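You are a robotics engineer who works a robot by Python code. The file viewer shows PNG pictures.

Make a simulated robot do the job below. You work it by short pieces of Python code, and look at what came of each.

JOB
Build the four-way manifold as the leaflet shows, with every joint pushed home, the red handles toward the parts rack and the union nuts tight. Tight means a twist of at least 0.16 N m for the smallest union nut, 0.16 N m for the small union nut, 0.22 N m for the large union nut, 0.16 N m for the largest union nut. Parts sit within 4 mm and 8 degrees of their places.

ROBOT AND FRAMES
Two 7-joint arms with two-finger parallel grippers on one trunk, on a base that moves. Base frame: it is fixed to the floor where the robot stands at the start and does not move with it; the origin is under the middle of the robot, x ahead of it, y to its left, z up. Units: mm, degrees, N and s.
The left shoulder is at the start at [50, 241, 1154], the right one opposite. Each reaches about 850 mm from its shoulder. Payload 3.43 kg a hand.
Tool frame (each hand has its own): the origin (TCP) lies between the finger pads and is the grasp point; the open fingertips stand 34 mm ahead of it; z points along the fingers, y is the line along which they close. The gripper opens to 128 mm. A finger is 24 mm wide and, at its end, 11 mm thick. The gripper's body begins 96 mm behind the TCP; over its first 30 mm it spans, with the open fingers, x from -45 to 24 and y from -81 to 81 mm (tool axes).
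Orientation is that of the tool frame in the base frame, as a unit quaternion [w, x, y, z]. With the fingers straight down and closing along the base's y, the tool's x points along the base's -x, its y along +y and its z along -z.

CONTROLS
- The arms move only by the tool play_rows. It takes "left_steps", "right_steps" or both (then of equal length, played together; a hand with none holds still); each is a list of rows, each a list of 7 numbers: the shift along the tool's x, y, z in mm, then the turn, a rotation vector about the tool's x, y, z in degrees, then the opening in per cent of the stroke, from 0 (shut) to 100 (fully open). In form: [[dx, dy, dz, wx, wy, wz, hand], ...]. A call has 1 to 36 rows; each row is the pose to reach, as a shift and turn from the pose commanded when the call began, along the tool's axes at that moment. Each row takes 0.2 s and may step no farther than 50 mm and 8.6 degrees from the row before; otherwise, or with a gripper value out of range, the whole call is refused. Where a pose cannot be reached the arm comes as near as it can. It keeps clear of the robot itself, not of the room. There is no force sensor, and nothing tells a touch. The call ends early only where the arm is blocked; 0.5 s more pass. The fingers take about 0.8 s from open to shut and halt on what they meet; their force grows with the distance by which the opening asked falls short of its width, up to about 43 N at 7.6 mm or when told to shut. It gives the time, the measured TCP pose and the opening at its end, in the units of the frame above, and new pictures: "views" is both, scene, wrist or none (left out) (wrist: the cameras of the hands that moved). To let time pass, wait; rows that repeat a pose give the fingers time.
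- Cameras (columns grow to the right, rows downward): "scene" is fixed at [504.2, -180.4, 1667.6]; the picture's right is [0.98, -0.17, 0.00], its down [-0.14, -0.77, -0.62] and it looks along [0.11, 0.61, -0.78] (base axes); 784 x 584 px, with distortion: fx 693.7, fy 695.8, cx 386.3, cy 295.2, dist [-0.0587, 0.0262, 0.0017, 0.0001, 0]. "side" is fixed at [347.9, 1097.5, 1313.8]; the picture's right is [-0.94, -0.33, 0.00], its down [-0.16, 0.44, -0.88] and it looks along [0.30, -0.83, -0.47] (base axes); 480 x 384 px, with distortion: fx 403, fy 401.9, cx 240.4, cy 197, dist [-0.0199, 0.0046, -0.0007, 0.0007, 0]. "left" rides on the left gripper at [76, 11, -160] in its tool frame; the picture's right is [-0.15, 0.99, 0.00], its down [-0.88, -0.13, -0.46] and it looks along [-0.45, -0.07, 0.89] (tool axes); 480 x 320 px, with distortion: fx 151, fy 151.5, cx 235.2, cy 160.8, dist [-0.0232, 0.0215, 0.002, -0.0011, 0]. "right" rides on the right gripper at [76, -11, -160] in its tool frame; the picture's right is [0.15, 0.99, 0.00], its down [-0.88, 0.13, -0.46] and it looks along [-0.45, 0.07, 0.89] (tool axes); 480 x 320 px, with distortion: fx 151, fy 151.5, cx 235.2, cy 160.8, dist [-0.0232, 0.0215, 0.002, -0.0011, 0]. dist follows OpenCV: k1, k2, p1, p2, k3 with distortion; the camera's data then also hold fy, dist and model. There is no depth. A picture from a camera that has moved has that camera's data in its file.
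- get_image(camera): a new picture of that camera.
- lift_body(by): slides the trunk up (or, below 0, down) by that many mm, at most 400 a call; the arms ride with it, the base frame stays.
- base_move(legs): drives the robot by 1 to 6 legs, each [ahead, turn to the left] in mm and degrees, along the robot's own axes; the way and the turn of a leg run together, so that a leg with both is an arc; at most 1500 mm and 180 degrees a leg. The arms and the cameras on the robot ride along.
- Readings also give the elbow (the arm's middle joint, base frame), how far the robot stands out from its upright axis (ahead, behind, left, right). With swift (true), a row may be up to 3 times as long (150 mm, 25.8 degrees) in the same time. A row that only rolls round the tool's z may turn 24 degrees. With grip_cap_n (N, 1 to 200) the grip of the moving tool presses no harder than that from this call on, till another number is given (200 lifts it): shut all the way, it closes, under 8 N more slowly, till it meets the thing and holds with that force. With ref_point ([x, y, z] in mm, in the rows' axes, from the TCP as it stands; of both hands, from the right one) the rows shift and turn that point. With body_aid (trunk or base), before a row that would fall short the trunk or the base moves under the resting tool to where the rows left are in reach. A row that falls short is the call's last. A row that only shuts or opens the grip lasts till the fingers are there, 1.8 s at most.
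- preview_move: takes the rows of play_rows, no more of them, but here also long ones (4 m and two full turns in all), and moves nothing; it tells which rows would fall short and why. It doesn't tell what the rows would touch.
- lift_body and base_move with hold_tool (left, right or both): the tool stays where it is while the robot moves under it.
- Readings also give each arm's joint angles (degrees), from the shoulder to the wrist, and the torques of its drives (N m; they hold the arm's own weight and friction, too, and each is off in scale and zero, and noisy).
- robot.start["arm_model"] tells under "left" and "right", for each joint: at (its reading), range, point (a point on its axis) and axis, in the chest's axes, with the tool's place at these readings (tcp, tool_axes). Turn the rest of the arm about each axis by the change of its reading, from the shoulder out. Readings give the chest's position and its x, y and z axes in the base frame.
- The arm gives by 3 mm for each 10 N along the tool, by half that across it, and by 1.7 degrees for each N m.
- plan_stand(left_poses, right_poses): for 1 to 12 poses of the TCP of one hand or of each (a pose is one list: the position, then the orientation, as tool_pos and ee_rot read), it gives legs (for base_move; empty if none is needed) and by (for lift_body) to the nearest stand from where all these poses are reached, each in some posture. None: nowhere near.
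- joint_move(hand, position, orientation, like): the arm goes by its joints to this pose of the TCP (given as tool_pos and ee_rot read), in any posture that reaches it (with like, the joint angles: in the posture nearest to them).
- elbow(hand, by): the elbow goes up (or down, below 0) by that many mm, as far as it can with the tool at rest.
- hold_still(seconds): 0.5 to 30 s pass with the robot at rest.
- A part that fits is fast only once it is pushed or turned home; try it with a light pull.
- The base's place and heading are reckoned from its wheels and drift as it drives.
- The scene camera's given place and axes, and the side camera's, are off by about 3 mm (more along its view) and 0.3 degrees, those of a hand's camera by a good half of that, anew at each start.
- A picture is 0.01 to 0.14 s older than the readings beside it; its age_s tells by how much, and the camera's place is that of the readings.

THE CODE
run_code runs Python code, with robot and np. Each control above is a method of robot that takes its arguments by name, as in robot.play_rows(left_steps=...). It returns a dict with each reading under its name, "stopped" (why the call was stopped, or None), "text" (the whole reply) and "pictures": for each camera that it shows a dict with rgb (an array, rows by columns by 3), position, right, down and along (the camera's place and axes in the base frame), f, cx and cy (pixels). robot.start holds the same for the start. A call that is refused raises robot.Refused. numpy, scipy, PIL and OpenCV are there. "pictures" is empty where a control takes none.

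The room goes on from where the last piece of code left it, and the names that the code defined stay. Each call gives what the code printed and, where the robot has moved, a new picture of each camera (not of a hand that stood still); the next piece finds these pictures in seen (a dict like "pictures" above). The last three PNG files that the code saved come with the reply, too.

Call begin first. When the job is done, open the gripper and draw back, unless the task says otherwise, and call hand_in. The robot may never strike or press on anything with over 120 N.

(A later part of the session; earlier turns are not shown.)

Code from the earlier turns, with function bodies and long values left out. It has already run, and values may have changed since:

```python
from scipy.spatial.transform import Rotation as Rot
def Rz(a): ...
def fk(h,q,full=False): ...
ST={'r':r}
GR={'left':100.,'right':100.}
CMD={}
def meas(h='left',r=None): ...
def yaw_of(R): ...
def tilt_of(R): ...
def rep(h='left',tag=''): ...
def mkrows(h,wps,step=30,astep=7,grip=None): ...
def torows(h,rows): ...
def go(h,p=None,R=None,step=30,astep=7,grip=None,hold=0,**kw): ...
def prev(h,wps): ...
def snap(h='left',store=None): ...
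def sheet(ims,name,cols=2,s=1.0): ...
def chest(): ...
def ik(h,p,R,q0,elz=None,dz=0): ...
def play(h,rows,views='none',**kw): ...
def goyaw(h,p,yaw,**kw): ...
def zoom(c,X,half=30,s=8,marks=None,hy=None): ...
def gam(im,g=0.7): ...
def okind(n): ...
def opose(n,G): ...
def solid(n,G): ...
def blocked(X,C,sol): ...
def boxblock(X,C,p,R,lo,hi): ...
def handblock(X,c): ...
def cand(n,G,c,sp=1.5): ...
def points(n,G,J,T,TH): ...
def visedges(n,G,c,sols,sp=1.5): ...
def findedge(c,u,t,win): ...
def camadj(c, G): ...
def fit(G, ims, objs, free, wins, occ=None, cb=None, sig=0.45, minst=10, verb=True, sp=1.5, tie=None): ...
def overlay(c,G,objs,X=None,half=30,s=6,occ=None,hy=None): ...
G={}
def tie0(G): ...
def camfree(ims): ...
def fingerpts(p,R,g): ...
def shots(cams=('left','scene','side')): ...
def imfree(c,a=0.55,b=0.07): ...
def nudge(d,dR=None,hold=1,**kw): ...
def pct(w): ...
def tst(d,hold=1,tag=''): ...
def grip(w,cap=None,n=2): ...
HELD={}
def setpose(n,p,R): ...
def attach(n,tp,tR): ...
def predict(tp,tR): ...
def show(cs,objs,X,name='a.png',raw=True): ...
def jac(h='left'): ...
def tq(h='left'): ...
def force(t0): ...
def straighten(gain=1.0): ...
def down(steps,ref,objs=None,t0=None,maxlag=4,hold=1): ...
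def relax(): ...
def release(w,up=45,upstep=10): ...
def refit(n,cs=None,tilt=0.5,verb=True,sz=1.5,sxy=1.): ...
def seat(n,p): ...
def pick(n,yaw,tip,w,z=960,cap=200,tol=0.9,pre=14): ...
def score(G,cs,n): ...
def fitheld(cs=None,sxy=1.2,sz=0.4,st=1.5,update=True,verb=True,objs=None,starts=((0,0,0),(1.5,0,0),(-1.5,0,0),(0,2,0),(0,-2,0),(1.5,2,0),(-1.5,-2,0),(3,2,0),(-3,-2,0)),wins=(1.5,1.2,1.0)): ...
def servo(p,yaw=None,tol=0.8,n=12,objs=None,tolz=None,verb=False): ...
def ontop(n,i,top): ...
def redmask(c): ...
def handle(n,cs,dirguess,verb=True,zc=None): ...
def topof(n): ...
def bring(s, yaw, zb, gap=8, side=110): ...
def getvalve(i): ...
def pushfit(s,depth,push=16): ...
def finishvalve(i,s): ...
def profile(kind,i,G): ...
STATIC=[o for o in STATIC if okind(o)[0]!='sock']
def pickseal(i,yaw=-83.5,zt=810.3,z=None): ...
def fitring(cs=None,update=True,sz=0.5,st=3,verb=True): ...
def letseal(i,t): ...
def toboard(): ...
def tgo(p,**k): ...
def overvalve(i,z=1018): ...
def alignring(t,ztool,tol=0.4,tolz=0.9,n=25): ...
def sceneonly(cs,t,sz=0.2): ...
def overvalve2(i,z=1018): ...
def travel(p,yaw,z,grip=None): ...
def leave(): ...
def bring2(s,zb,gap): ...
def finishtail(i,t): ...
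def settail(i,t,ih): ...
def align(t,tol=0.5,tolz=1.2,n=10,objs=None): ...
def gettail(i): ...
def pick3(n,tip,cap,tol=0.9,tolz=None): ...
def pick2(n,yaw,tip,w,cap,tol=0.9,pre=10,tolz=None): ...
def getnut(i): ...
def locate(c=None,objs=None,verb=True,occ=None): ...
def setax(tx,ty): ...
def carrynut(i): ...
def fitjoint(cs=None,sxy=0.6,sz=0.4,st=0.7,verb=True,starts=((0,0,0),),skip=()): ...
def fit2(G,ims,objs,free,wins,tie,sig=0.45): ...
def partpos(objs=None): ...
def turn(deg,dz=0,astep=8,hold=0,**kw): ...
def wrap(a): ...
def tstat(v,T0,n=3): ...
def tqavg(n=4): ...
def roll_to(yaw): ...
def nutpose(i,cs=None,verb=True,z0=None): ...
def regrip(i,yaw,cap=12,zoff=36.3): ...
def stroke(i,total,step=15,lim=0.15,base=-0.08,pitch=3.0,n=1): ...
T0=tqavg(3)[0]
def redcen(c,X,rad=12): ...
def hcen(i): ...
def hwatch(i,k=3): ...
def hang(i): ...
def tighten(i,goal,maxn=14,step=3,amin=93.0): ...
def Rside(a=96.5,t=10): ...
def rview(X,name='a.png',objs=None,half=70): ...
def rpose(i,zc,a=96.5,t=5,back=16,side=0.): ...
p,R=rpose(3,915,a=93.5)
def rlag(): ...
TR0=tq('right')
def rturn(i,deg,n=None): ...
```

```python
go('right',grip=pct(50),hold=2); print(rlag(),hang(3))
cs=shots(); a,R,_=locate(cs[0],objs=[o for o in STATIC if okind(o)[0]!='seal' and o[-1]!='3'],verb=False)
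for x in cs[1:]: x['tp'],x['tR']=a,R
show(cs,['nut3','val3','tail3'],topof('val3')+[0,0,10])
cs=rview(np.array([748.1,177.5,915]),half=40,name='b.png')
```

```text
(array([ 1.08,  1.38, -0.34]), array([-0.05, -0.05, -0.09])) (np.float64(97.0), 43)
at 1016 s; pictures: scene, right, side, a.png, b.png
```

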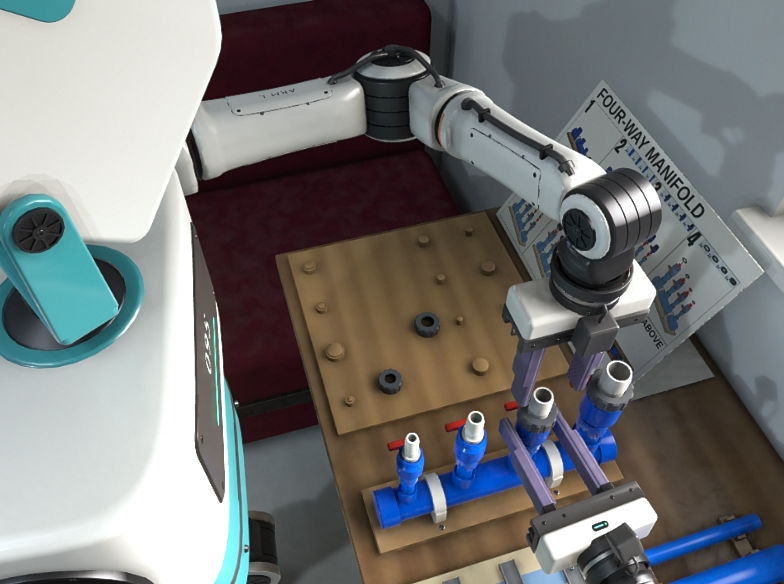

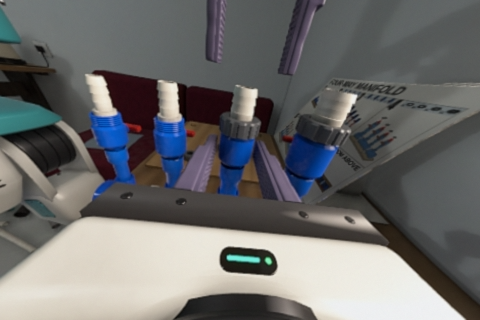

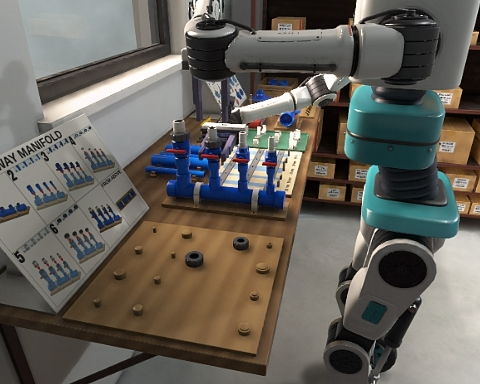

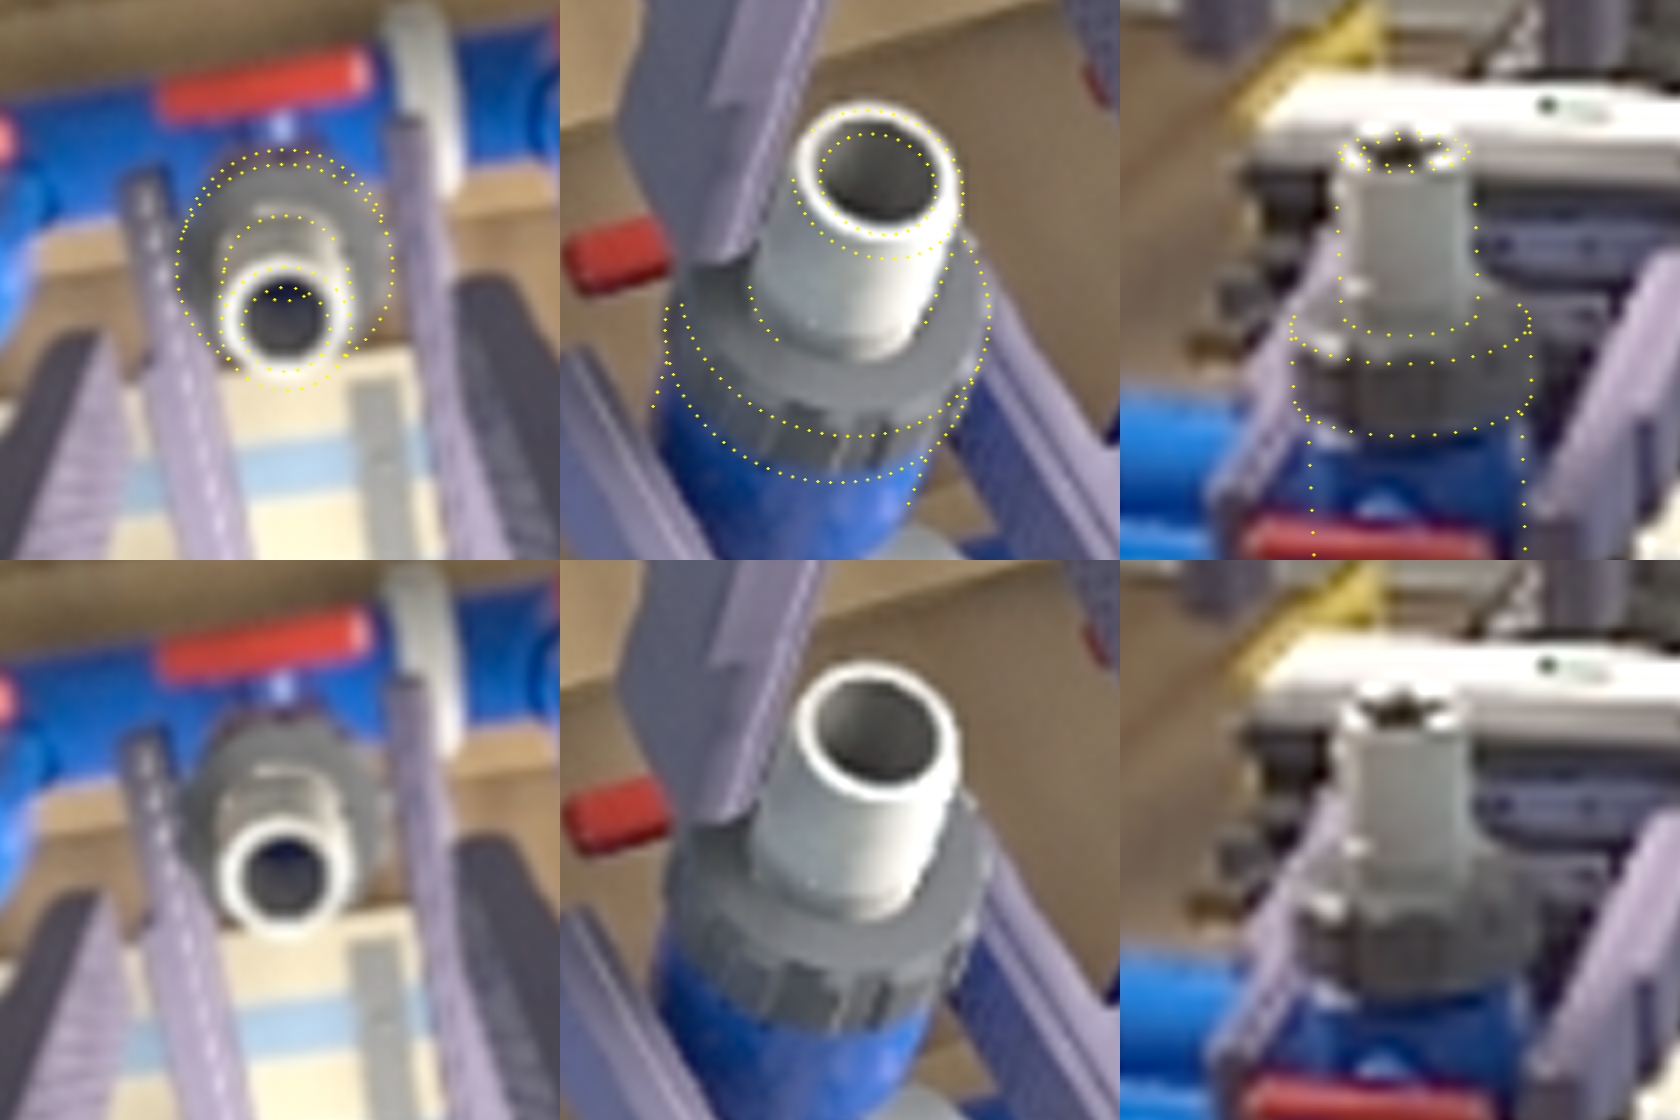

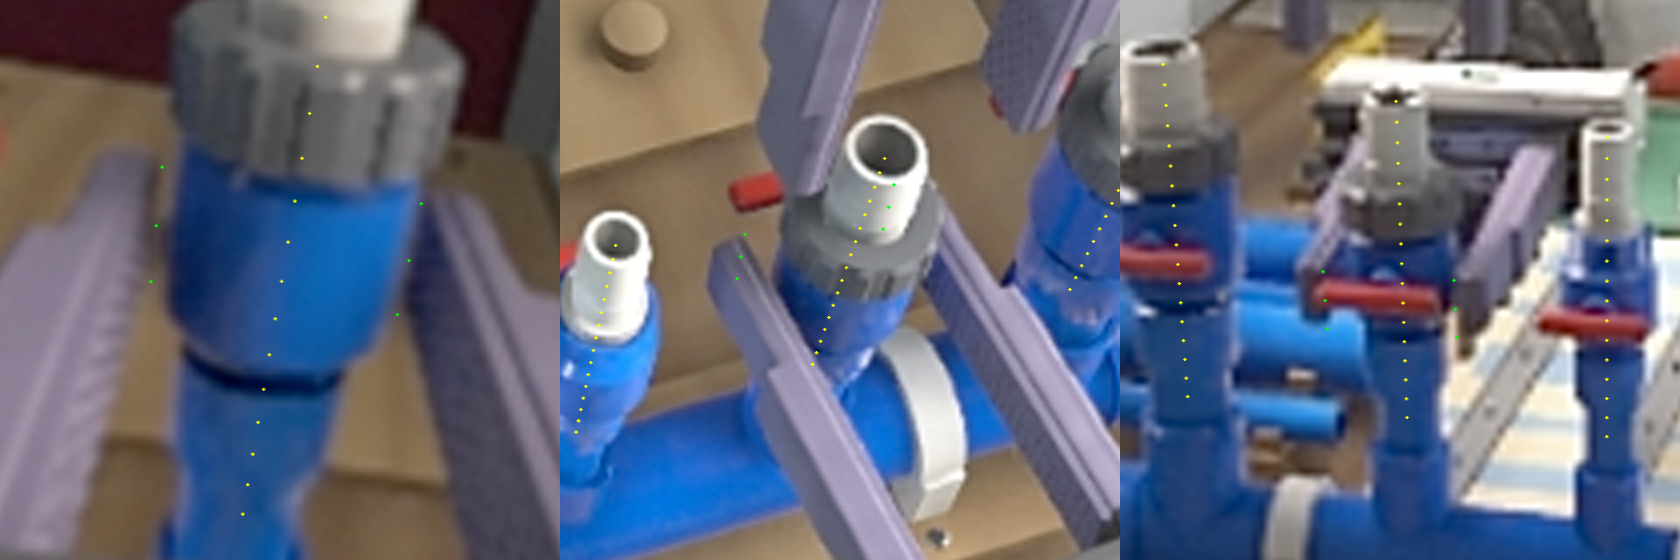

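```python
go('right',grip=0,hold=3,grip_cap_n=25); print(rlag())
v=topof('val3'); go('left',[v[0],v[1]+0.8,v[2]-9.5+37.5+12],step=8); go('left',[v[0],v[1]+0.8,v[2]-9.5+37.5],step=4,hold=1); roll_to(-66.5); rep()
cs=rview(np.array([748.1,177.5,935]),half=40,name='b.png'); print(hang(3))
```

```text
(array([ 1.18,  0.87, -0.36]), array([ 0.06, -0.04,  0.03]))
 l p [747.8 176.5 981.3] yaw -66.3 tilt [0.22 0.13] cmd-p [ 0.26  1.8  -1.05] g 56.1 q [82.8, 17.3, -81.1, 87.9, 82.7, -96.5, 2.5] tq [15.85, -0.12, 4.73, 0.54, -0.14, 0.09, -0.05] chz 1222.4 
(np.float64(97.4), 44)
at 1021 s; pictures: scene, right, left, side, b.png
```

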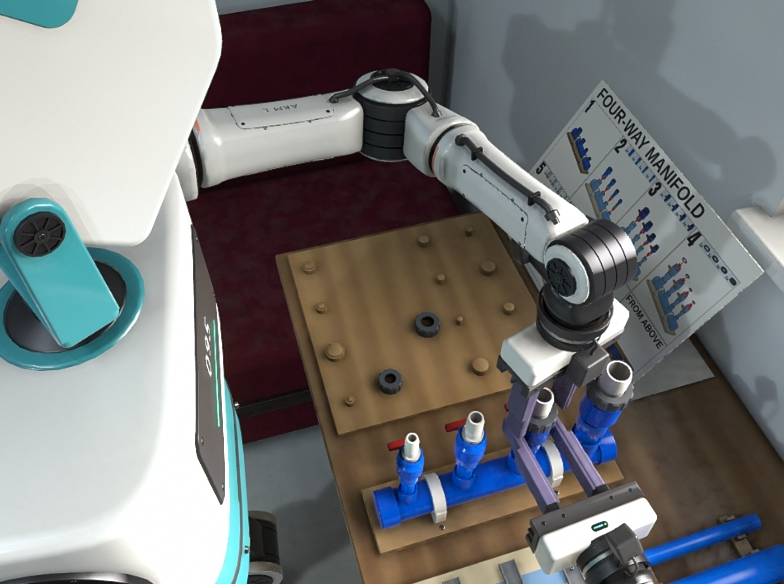

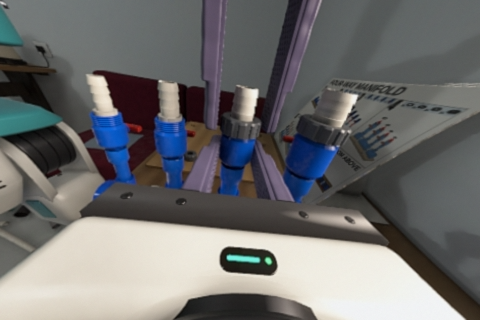

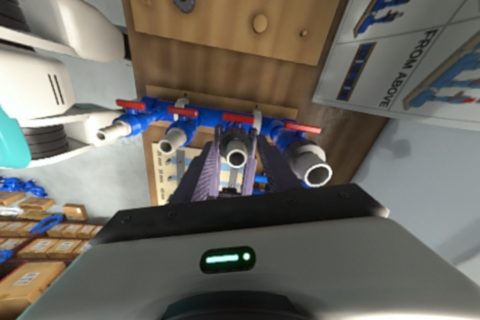

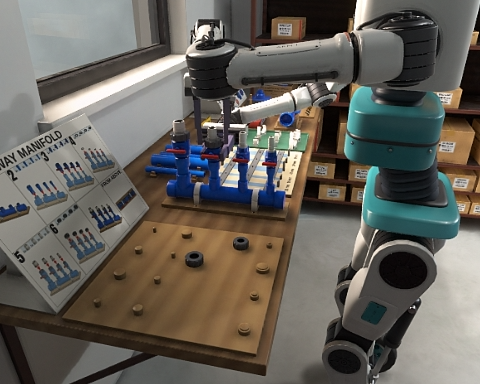

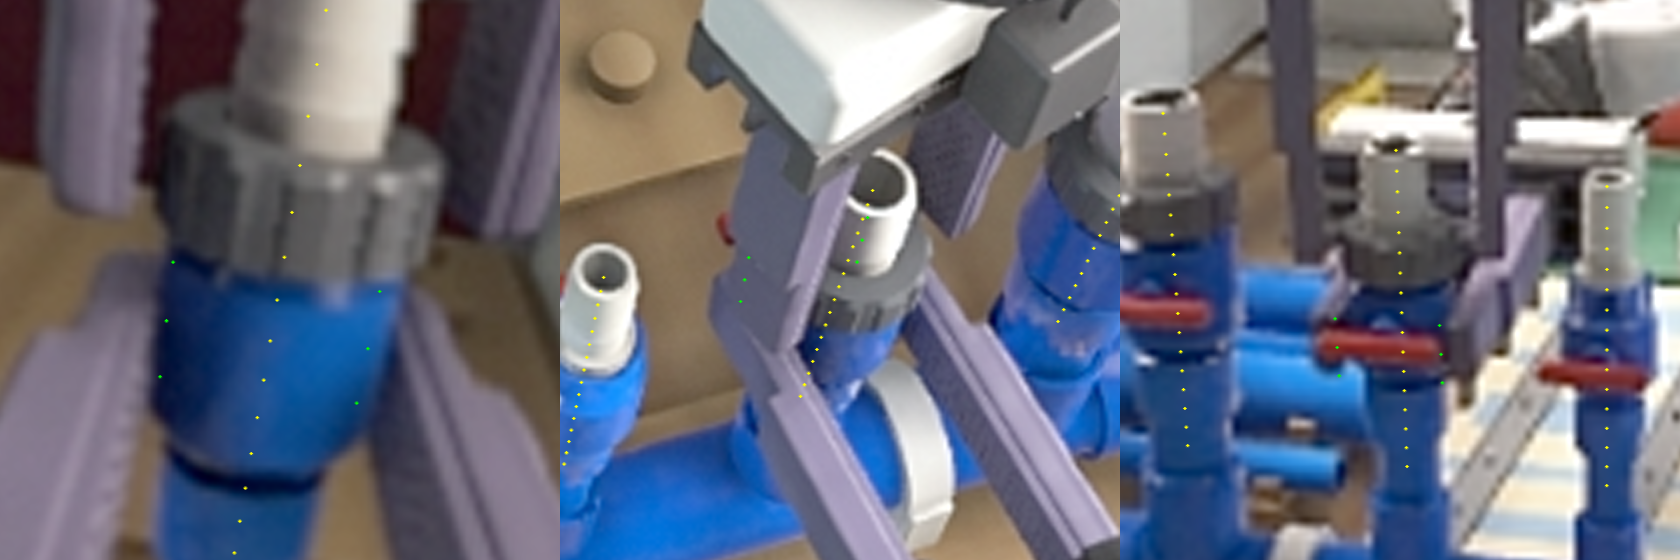

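```python
roll_to(-46.5); nudge([0,0,-1.0]); grip(0,cap=24,n=4); a,R=meas(); HELD.update(n='nut3',p=np.array([0,0,a[2]-G['nut3.z']]),ax=np.array([0,0,-1.]))
tstat(v,T0,3); print(hang(3))
def tighten(i,goal,maxn=14,step=3,amin=94.0):
    v=topof(f'val{i}')
    for k in range(maxn):
        turn(-step); t7,_=tstat(v,T0,5); a=hang(i); print('    handle',a,'rlag',*rlag())
        if t7<goal: return True
        if (a and a[0]<amin): return None
    return False
print(tighten(3,-0.45,maxn=10))
```

```text
yaw -46.5 ylag -0.02 nutz -9.8 lag [ 1.14 -0.6   0.65] t7 -0.05 F [-2.  0. -3.] g 43.8 q7 22.4
(np.float64(95.8), 44)
yaw -49.5 ylag 0.21 nutz -9.9 lag [ 1.14 -0.5   0.55] t7 -0.40 F [-2. -1.  1.] g 43.9 q7 19.4
    handle (np.float64(96.1), 44) rlag [2.42 1.56 0.02] [ 0.11  0.01 -0.25]
yaw -52.5 ylag 0.45 nutz -10.1 lag [-0.06 -0.5   0.35] t7 -0.45 F [-3. -3.  1.] g 44.1 q7 16.8
    handle (np.float64(96.1), 43) rlag [ 2.31  1.44 -0.05] [ 0.17 -0.04 -0.31]
yaw -55.5 ylag 0.32 nutz -10.1 lag [-0.16 -0.3   0.35] t7 -0.44 F [-3. -1.  1.] g 44.1 q7 13.6
    handle (np.float64(95.9), 44) rlag [2.32 1.46 0.05] [ 0.17  0.07 -0.43]
yaw -58.5 ylag 0.50 nutz -10.4 lag [ 0.64 -1.3   0.05] t7 -0.44 F [-4. -1.  1.] g 44.0 q7 11.0
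    handle (np.float64(96.3), 44) rlag [2.32 1.36 0.07] [ 0.22  0.02 -0.37]
yaw -61.5 ylag 0.48 nutz -10.4 lag [ 0.54 -1.5   0.05] t7 -0.45 F [-3. -0. -0.] g 44.2 q7 7.9
    handle (np.float64(96.0), 45) rlag [2.22 1.36 0.07] [ 0.29 -0.03 -0.2 ]
yaw -64.5 ylag 0.59 nutz -10.4 lag [ 0.54 -1.6   0.05] t7 -0.41 F [-3. -0. -1.] g 44.3 q7 5.0
    handle (np.float64(95.9), 45) rlag [2.23 1.28 0.19] [ 0.22  0.03 -0.14]
yaw -67.5 ylag 0.18 nutz -10.5 lag [ 0.84 -1.8  -0.05] t7 -0.41 F [-0. -0.  1.] g 44.5 q7 1.5
    handle (np.float64(96.4), 44) rlag [2.23 1.48 0.16] [ 0.16  0.08 -0.2 ]
yaw -70.5 ylag 0.61 nutz -8.7 lag [-0.46 -1.1   1.75] t7 -0.43 F [-2.  0.  1.] g 44.8 q7 -1.1
    handle (np.float64(96.2), 43) rlag [2.23 1.38 0.17] [ 0.22  0.03 -0.14]
yaw -73.5 ylag 0.49 nutz -8.7 lag [-0.46 -0.8   1.75] t7 -0.40 F [ 1. -1.  1.] g 44.9 q7 -4.4
    handle (np.float64(96.2), 43) rlag [2.23 1.48 0.16] [ 0.21  0.13 -0.26]
yaw -76.5 ylag 0.31 nutz -8.8 lag [-0.16 -1.5   1.65] t7 -0.41 F [1. 1. 1.] g 44.6 q7 -7.6
    handle (np.float64(96.3), 44) rlag [2.23 1.48 0.16] [ 0.16  0.18 -0.32]
False
at 1051 s; pictures: scene, left, side
```

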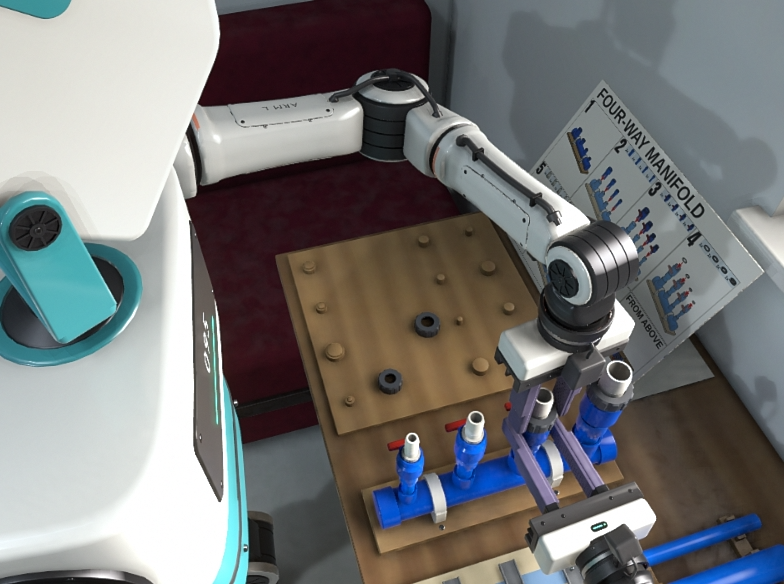

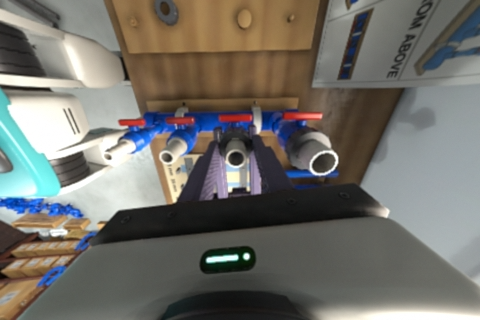

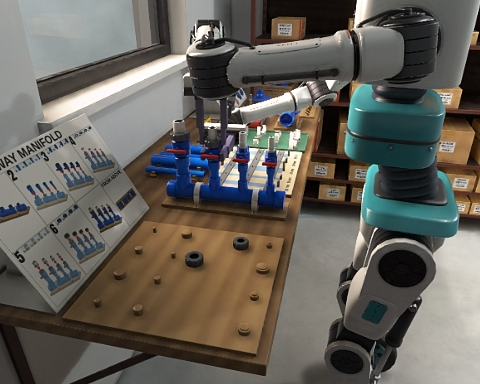

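```python
grip(2*G['nut3:ro']+11,n=3); print('t7 free',tqavg(4)[0][6]); roll_to(-66.5)
cs=rview(np.array([748.1,177.5,935]),half=40,name='b.png'); print(hang(3))
```

```text
t7 free -0.07250000000000001
(np.float64(96.3), 43)
at 1054 s; pictures: scene, left, side, b.png
```

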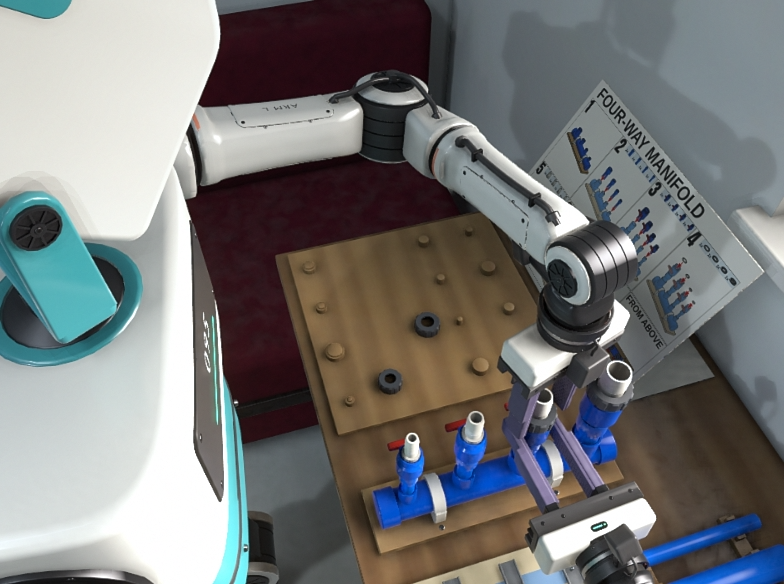

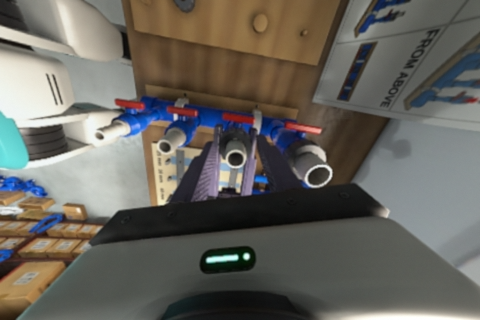

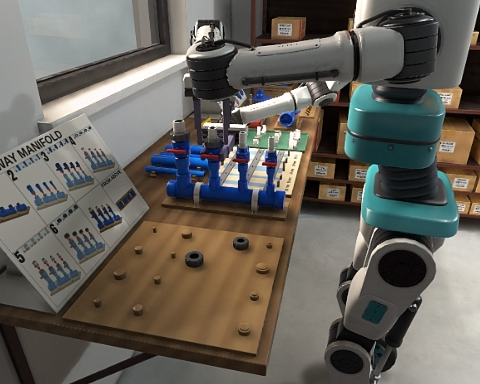

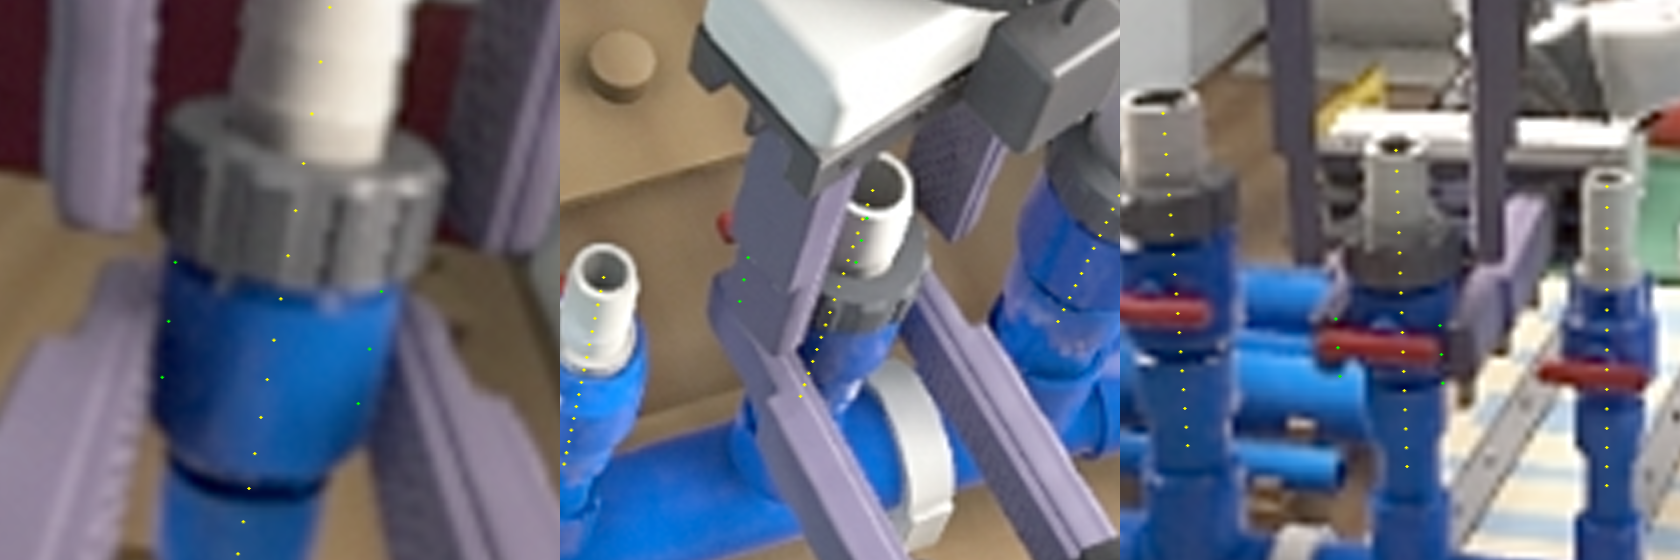

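```python
roll_to(-83.5); HELD.clear(); go('left',[748.1,177.5,1040],step=10)
go('right',grip=pct(60),hold=2); p,R=CMD['right']; go('right',p-R[:,2]*70,step=8); p,R=rpose(2,925,back=150); go('right',p,R,step=12,astep=2,hold=1); rep('right')
cs=shots(); a,R,_=locate(cs[0],objs=[o for o in STATIC if okind(o)[0]!='seal' and o[-1]!='3'],verb=False)
for x in cs[1:]: x['tp'],x['tR']=a,R
show(cs,['nut3','val3','tail3'],topof('val3')+[0,0,0])
for i in (1,2,3,4): print(i,hang(i))
```

```text
r p [687.1  20.8 939.5] yaw -82.0 tilt [-6.78 56.67] cmd-p [-1.49 -0.65 -1.43] g 59.8 q [30.1, 48.6, -51.0, 84.4, 145.4, -68.6, 76.8] tq [13.84, 3.67, 6.89, 4.3, 1.24, -0.52, -0.02] chz 1224.7 
1 (np.float64(99.6), 37)
2 (np.float64(96.3), 38)
3 (np.float64(96.1), 43)
4 (np.float64(93.9), 52)
at 1063 s; pictures: scene, right, left, side, a.png
```

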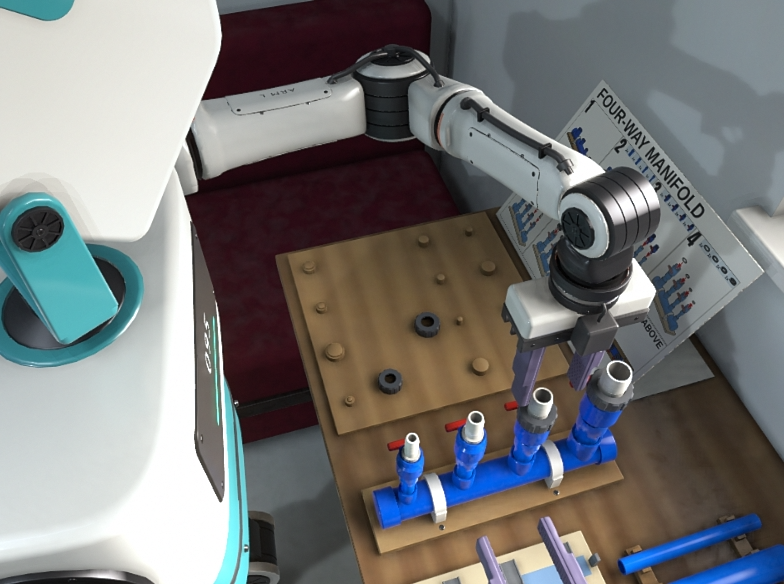

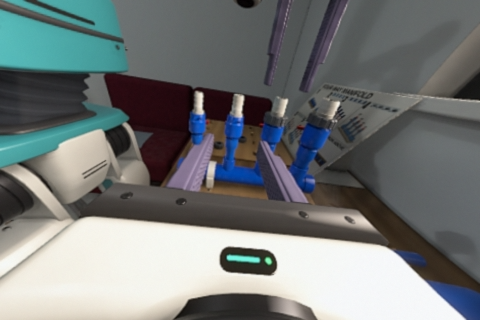

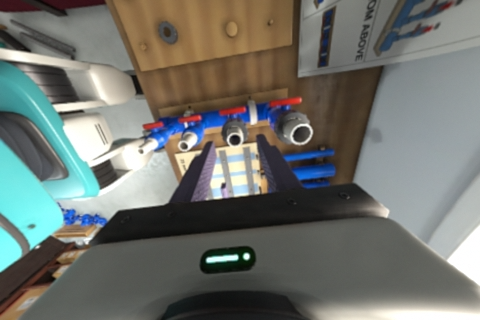

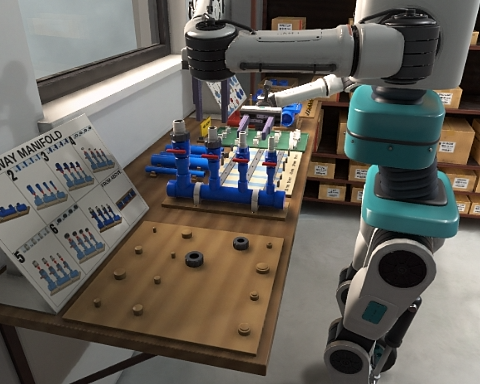

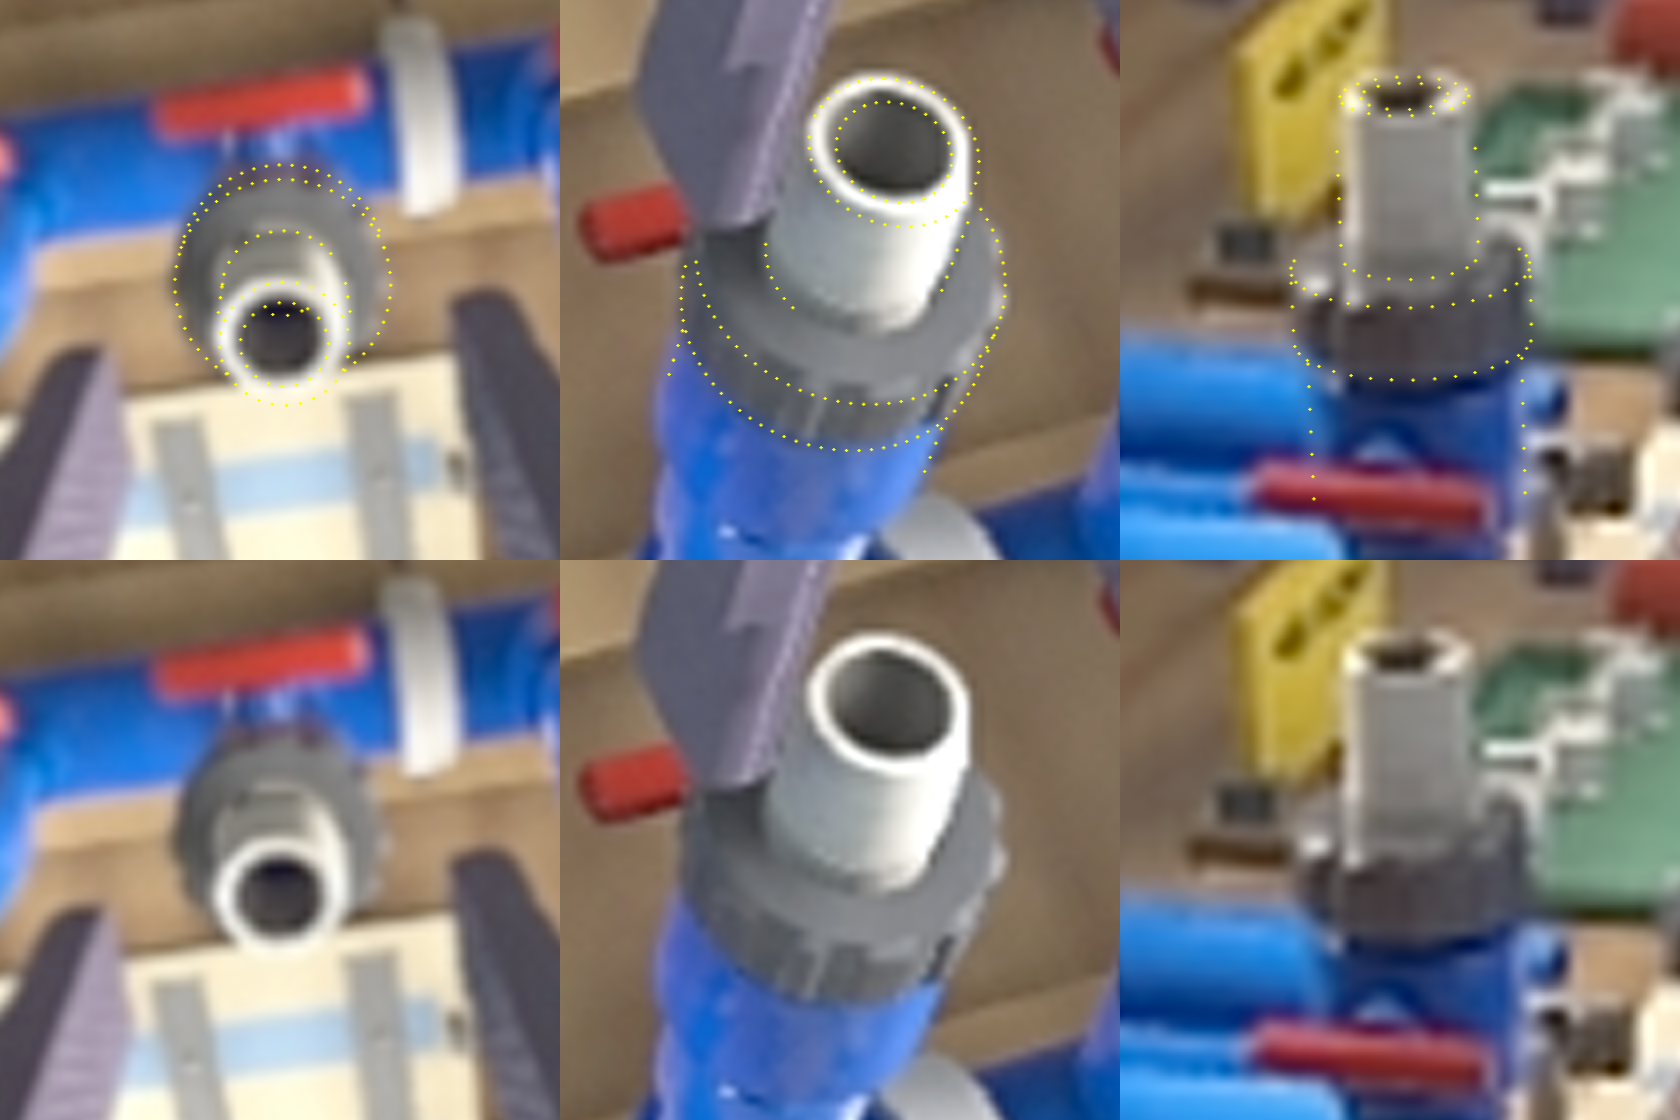

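```python
leave(); pick2('nut2',-83.5,12.5,2*G['nut2:ro']+15,20,tolz=1.0); rep('right')
```

```text
over [ 0.75 -3.07  0.72] score 0.47
  servo errs [ 0.1  1.8 -1.4] [-0.8 -0.5  0.5] [ 1.4 -0.3  0.5] [-0.4  1.1 -1.4] [ 0.1 -2.4 -0.9] [-0.9 -0.9 -0.7] [-0.9 -0.6 -0.7] yaw -83.51 tilt [0.07 0.09]
 l p [685.2 448.4 807.3] yaw -83.5 tilt [0.08 0.09] cmd-p [-1.73  0.22 -1.72] g 39.1 q [56.6, 60.0, -82.2, 102.4, 68.7, -73.0, -39.8] tq [11.15, 3.53, 3.95, 1.09, -0.07, 0.0, -0.12] chz 1230.0 
  inhand [ 0.02  0.   38.77]
 r p [687.5  21.1 938.7] yaw -82.1 tilt [-6.67 56.68] cmd-p [-1.89 -0.95 -0.63] g 59.8 q [30.0, 48.1, -51.1, 83.5, 145.2, -68.9, 76.2] tq [13.44, 3.64, 7.19, 4.69, 1.21, -0.41, -0.02] chz 1230.0
at 1076 s; pictures: scene, left, side
```

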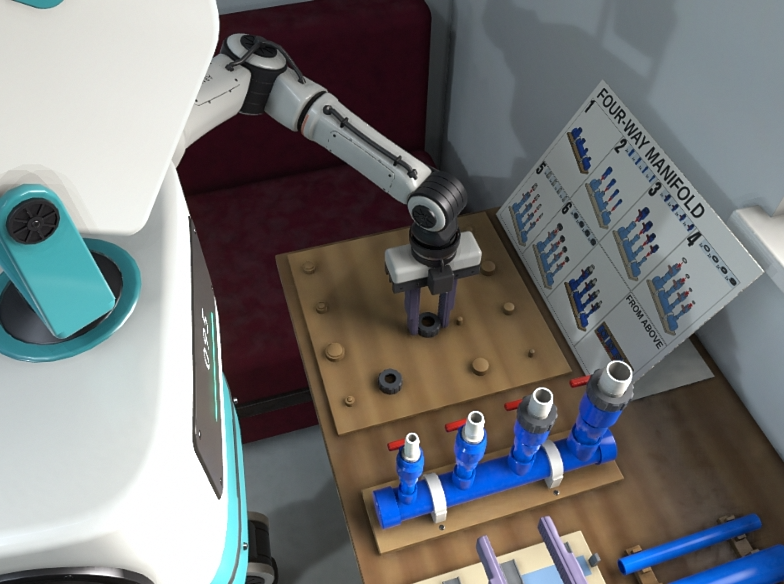

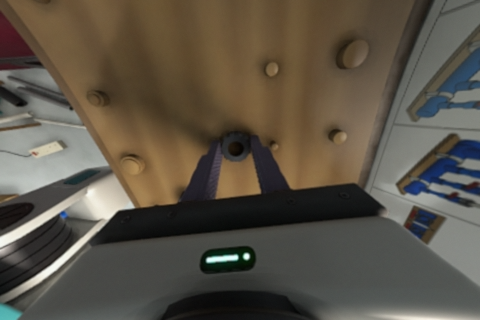

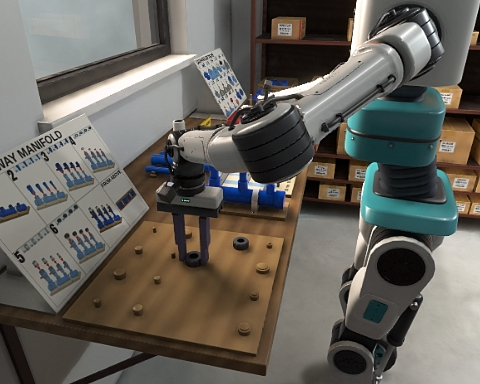

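```python
HELD['p'][2]=38.0
t,cs,ih=carrynut(2); print(ih, HELD['p'])
p,Ro,a,R,cs=fitjoint(cs,starts=((0,0,0),(1,0,-1),(-1,0,-1),(0,1,-1),(0,-1,-1)))
show(cs,['nut2','tail2'],t+[0,0,5])
```

```text
l p [ 669.9  168.6 1025.6] yaw -83.5 tilt [0.08 0.09] cmd-p [-0.8   0.27 -1.11] g 39.1 q [85.0, 19.6, -78.9, 105.1, 87.8, -100.3, 0.7] tq [13.74, -0.68, 4.74, -0.47, -0.14, 0.04, -0.11] chz 1230.1 
  tool [ 670.64  168.94 1024.65] | part [670.19 168.56 986.07] tilt [ 0.12 -0.18] shift [-0.47 -0.5  -0.58] inhand [-0.43 -0.52 38.57] g 39.1
err fit [-1.09  0.33 -4.58] err pred [-1.56 -0.18 -5.16]
[-0.43 -0.52 38.57] [ 0.02  0.   38.  ]
  tool [ 670.41  169.07 1024.17] corr [ 0.51  0.47 -1.43] | part [670.15 168.75 985.99] tilt [-0.03 -0.23] inhand [-0.37 -0.33 38.18] scores [326.0, 326.6, 327.2, 329.4, 326.0]
at 1087 s; pictures: scene, left, side, a.png
```

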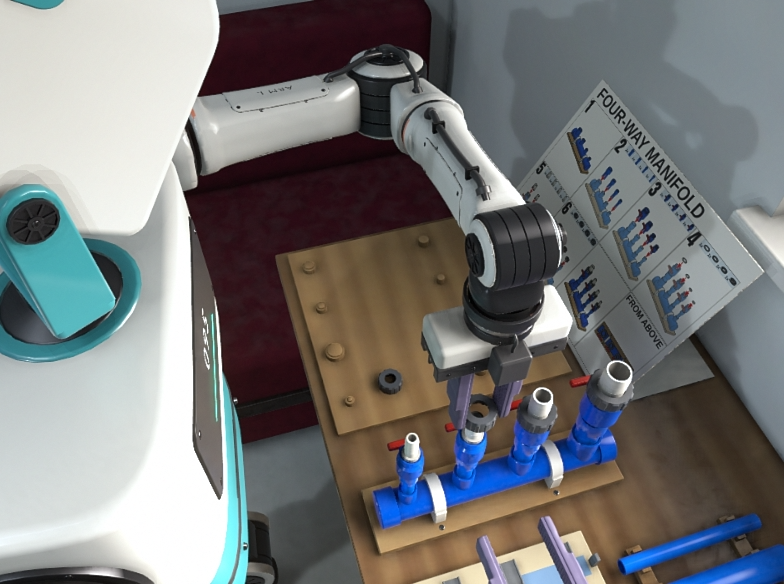

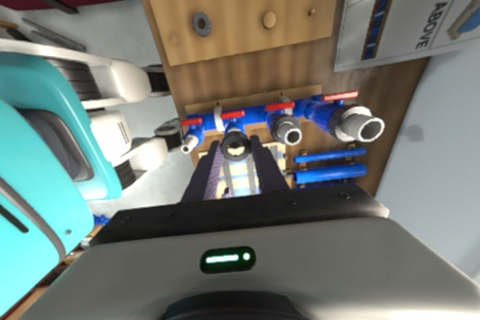

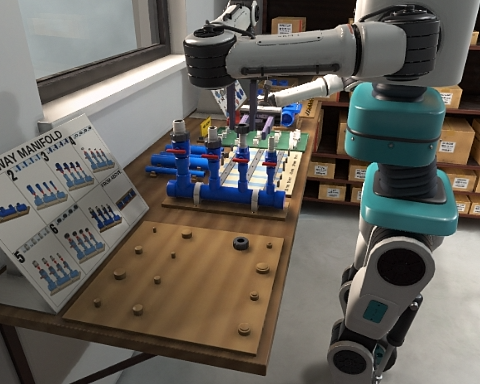

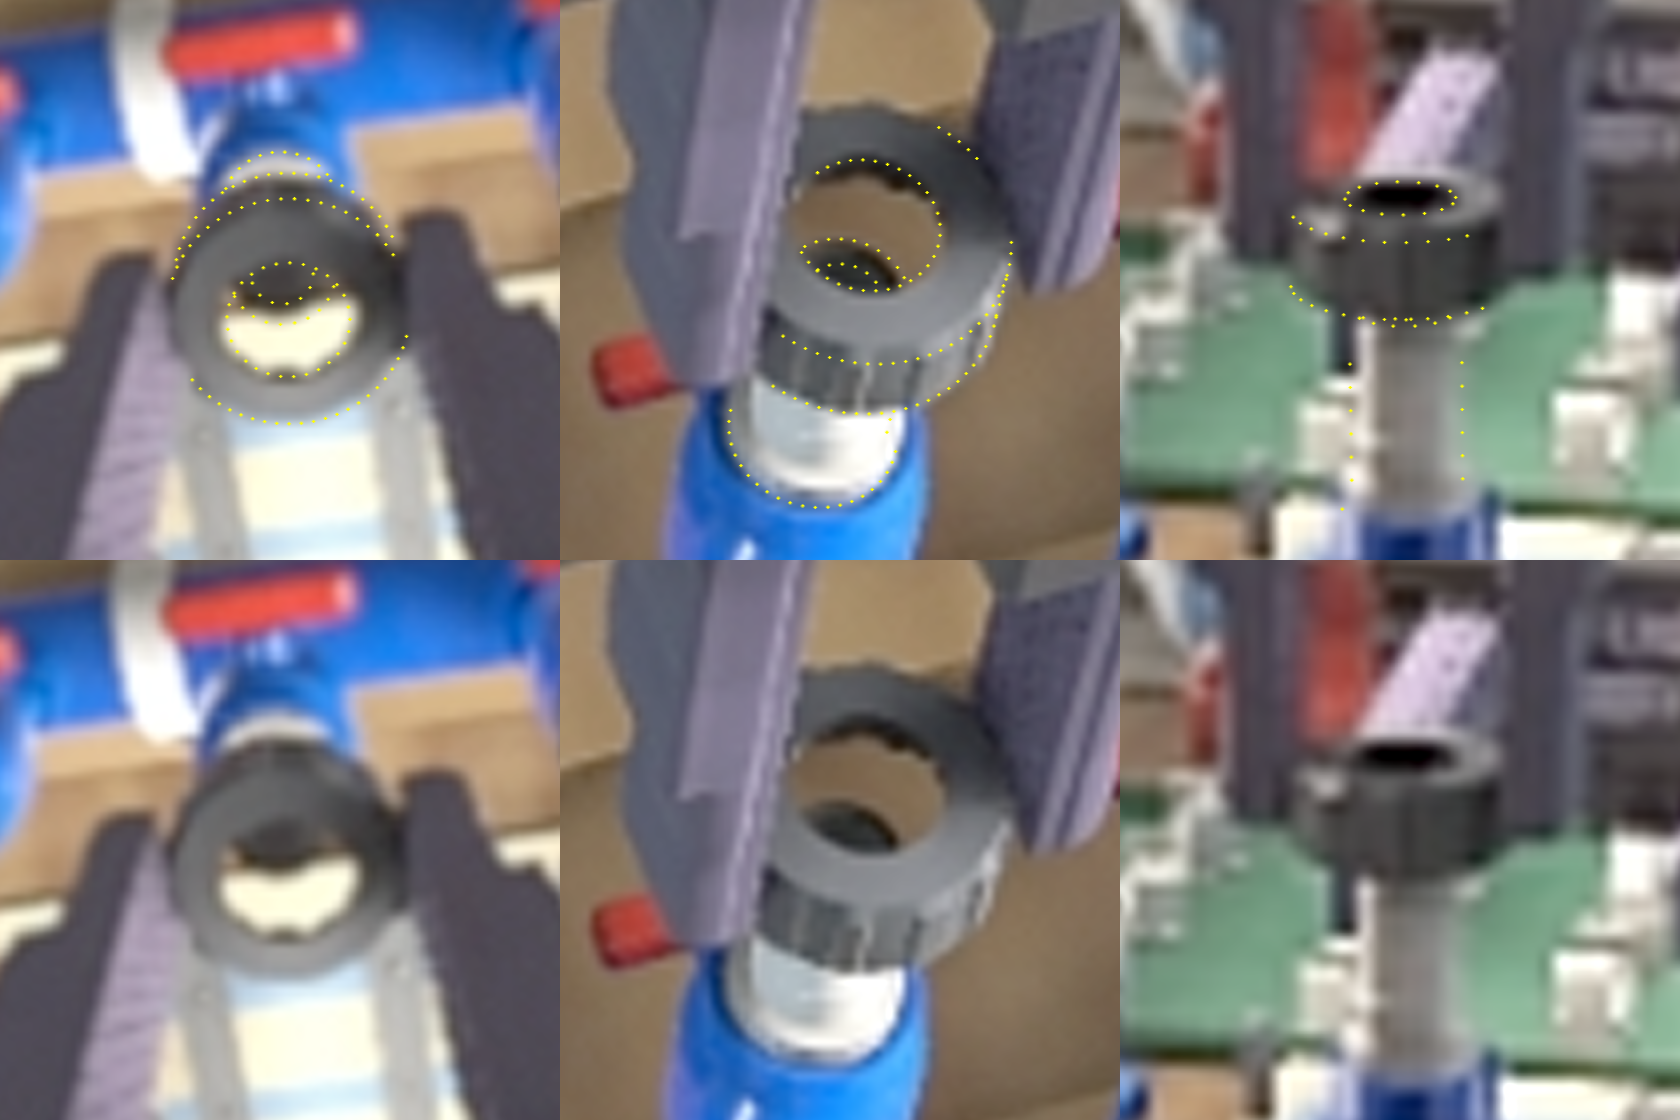

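```python
HELD['p']=np.array([-0.35,-0.3,38.2])
nudge([-0.6,0,-11],step=4); e=align(t+[0,0,-9],tol=0.55,tolz=1.5,n=10); rep()
show(ST['cs'],['nut2','tail2'],t+[0,0,0])
```

```text
align errs [-0.2  0.5 -3.4] [-0.4  0.7  1.6] [ 0.6 -0.9 -0.3] [-0.3  0.6 -0.9] [-0.5  0.5  0.5] [-0.4  0.5  0.6]
 l p [ 669.9  168.5 1010.2] yaw -83.5 tilt [0.08 0.09] cmd-p [-1.33  1.37  0.5 ] g 39.1 q [83.6, 19.7, -79.9, 105.5, 86.2, -99.2, 0.6] tq [14.29, -0.1, 4.87, 0.03, -0.07, 0.03, -0.09] chz 1230.1
at 1091 s; pictures: scene, left, side, a.png
```

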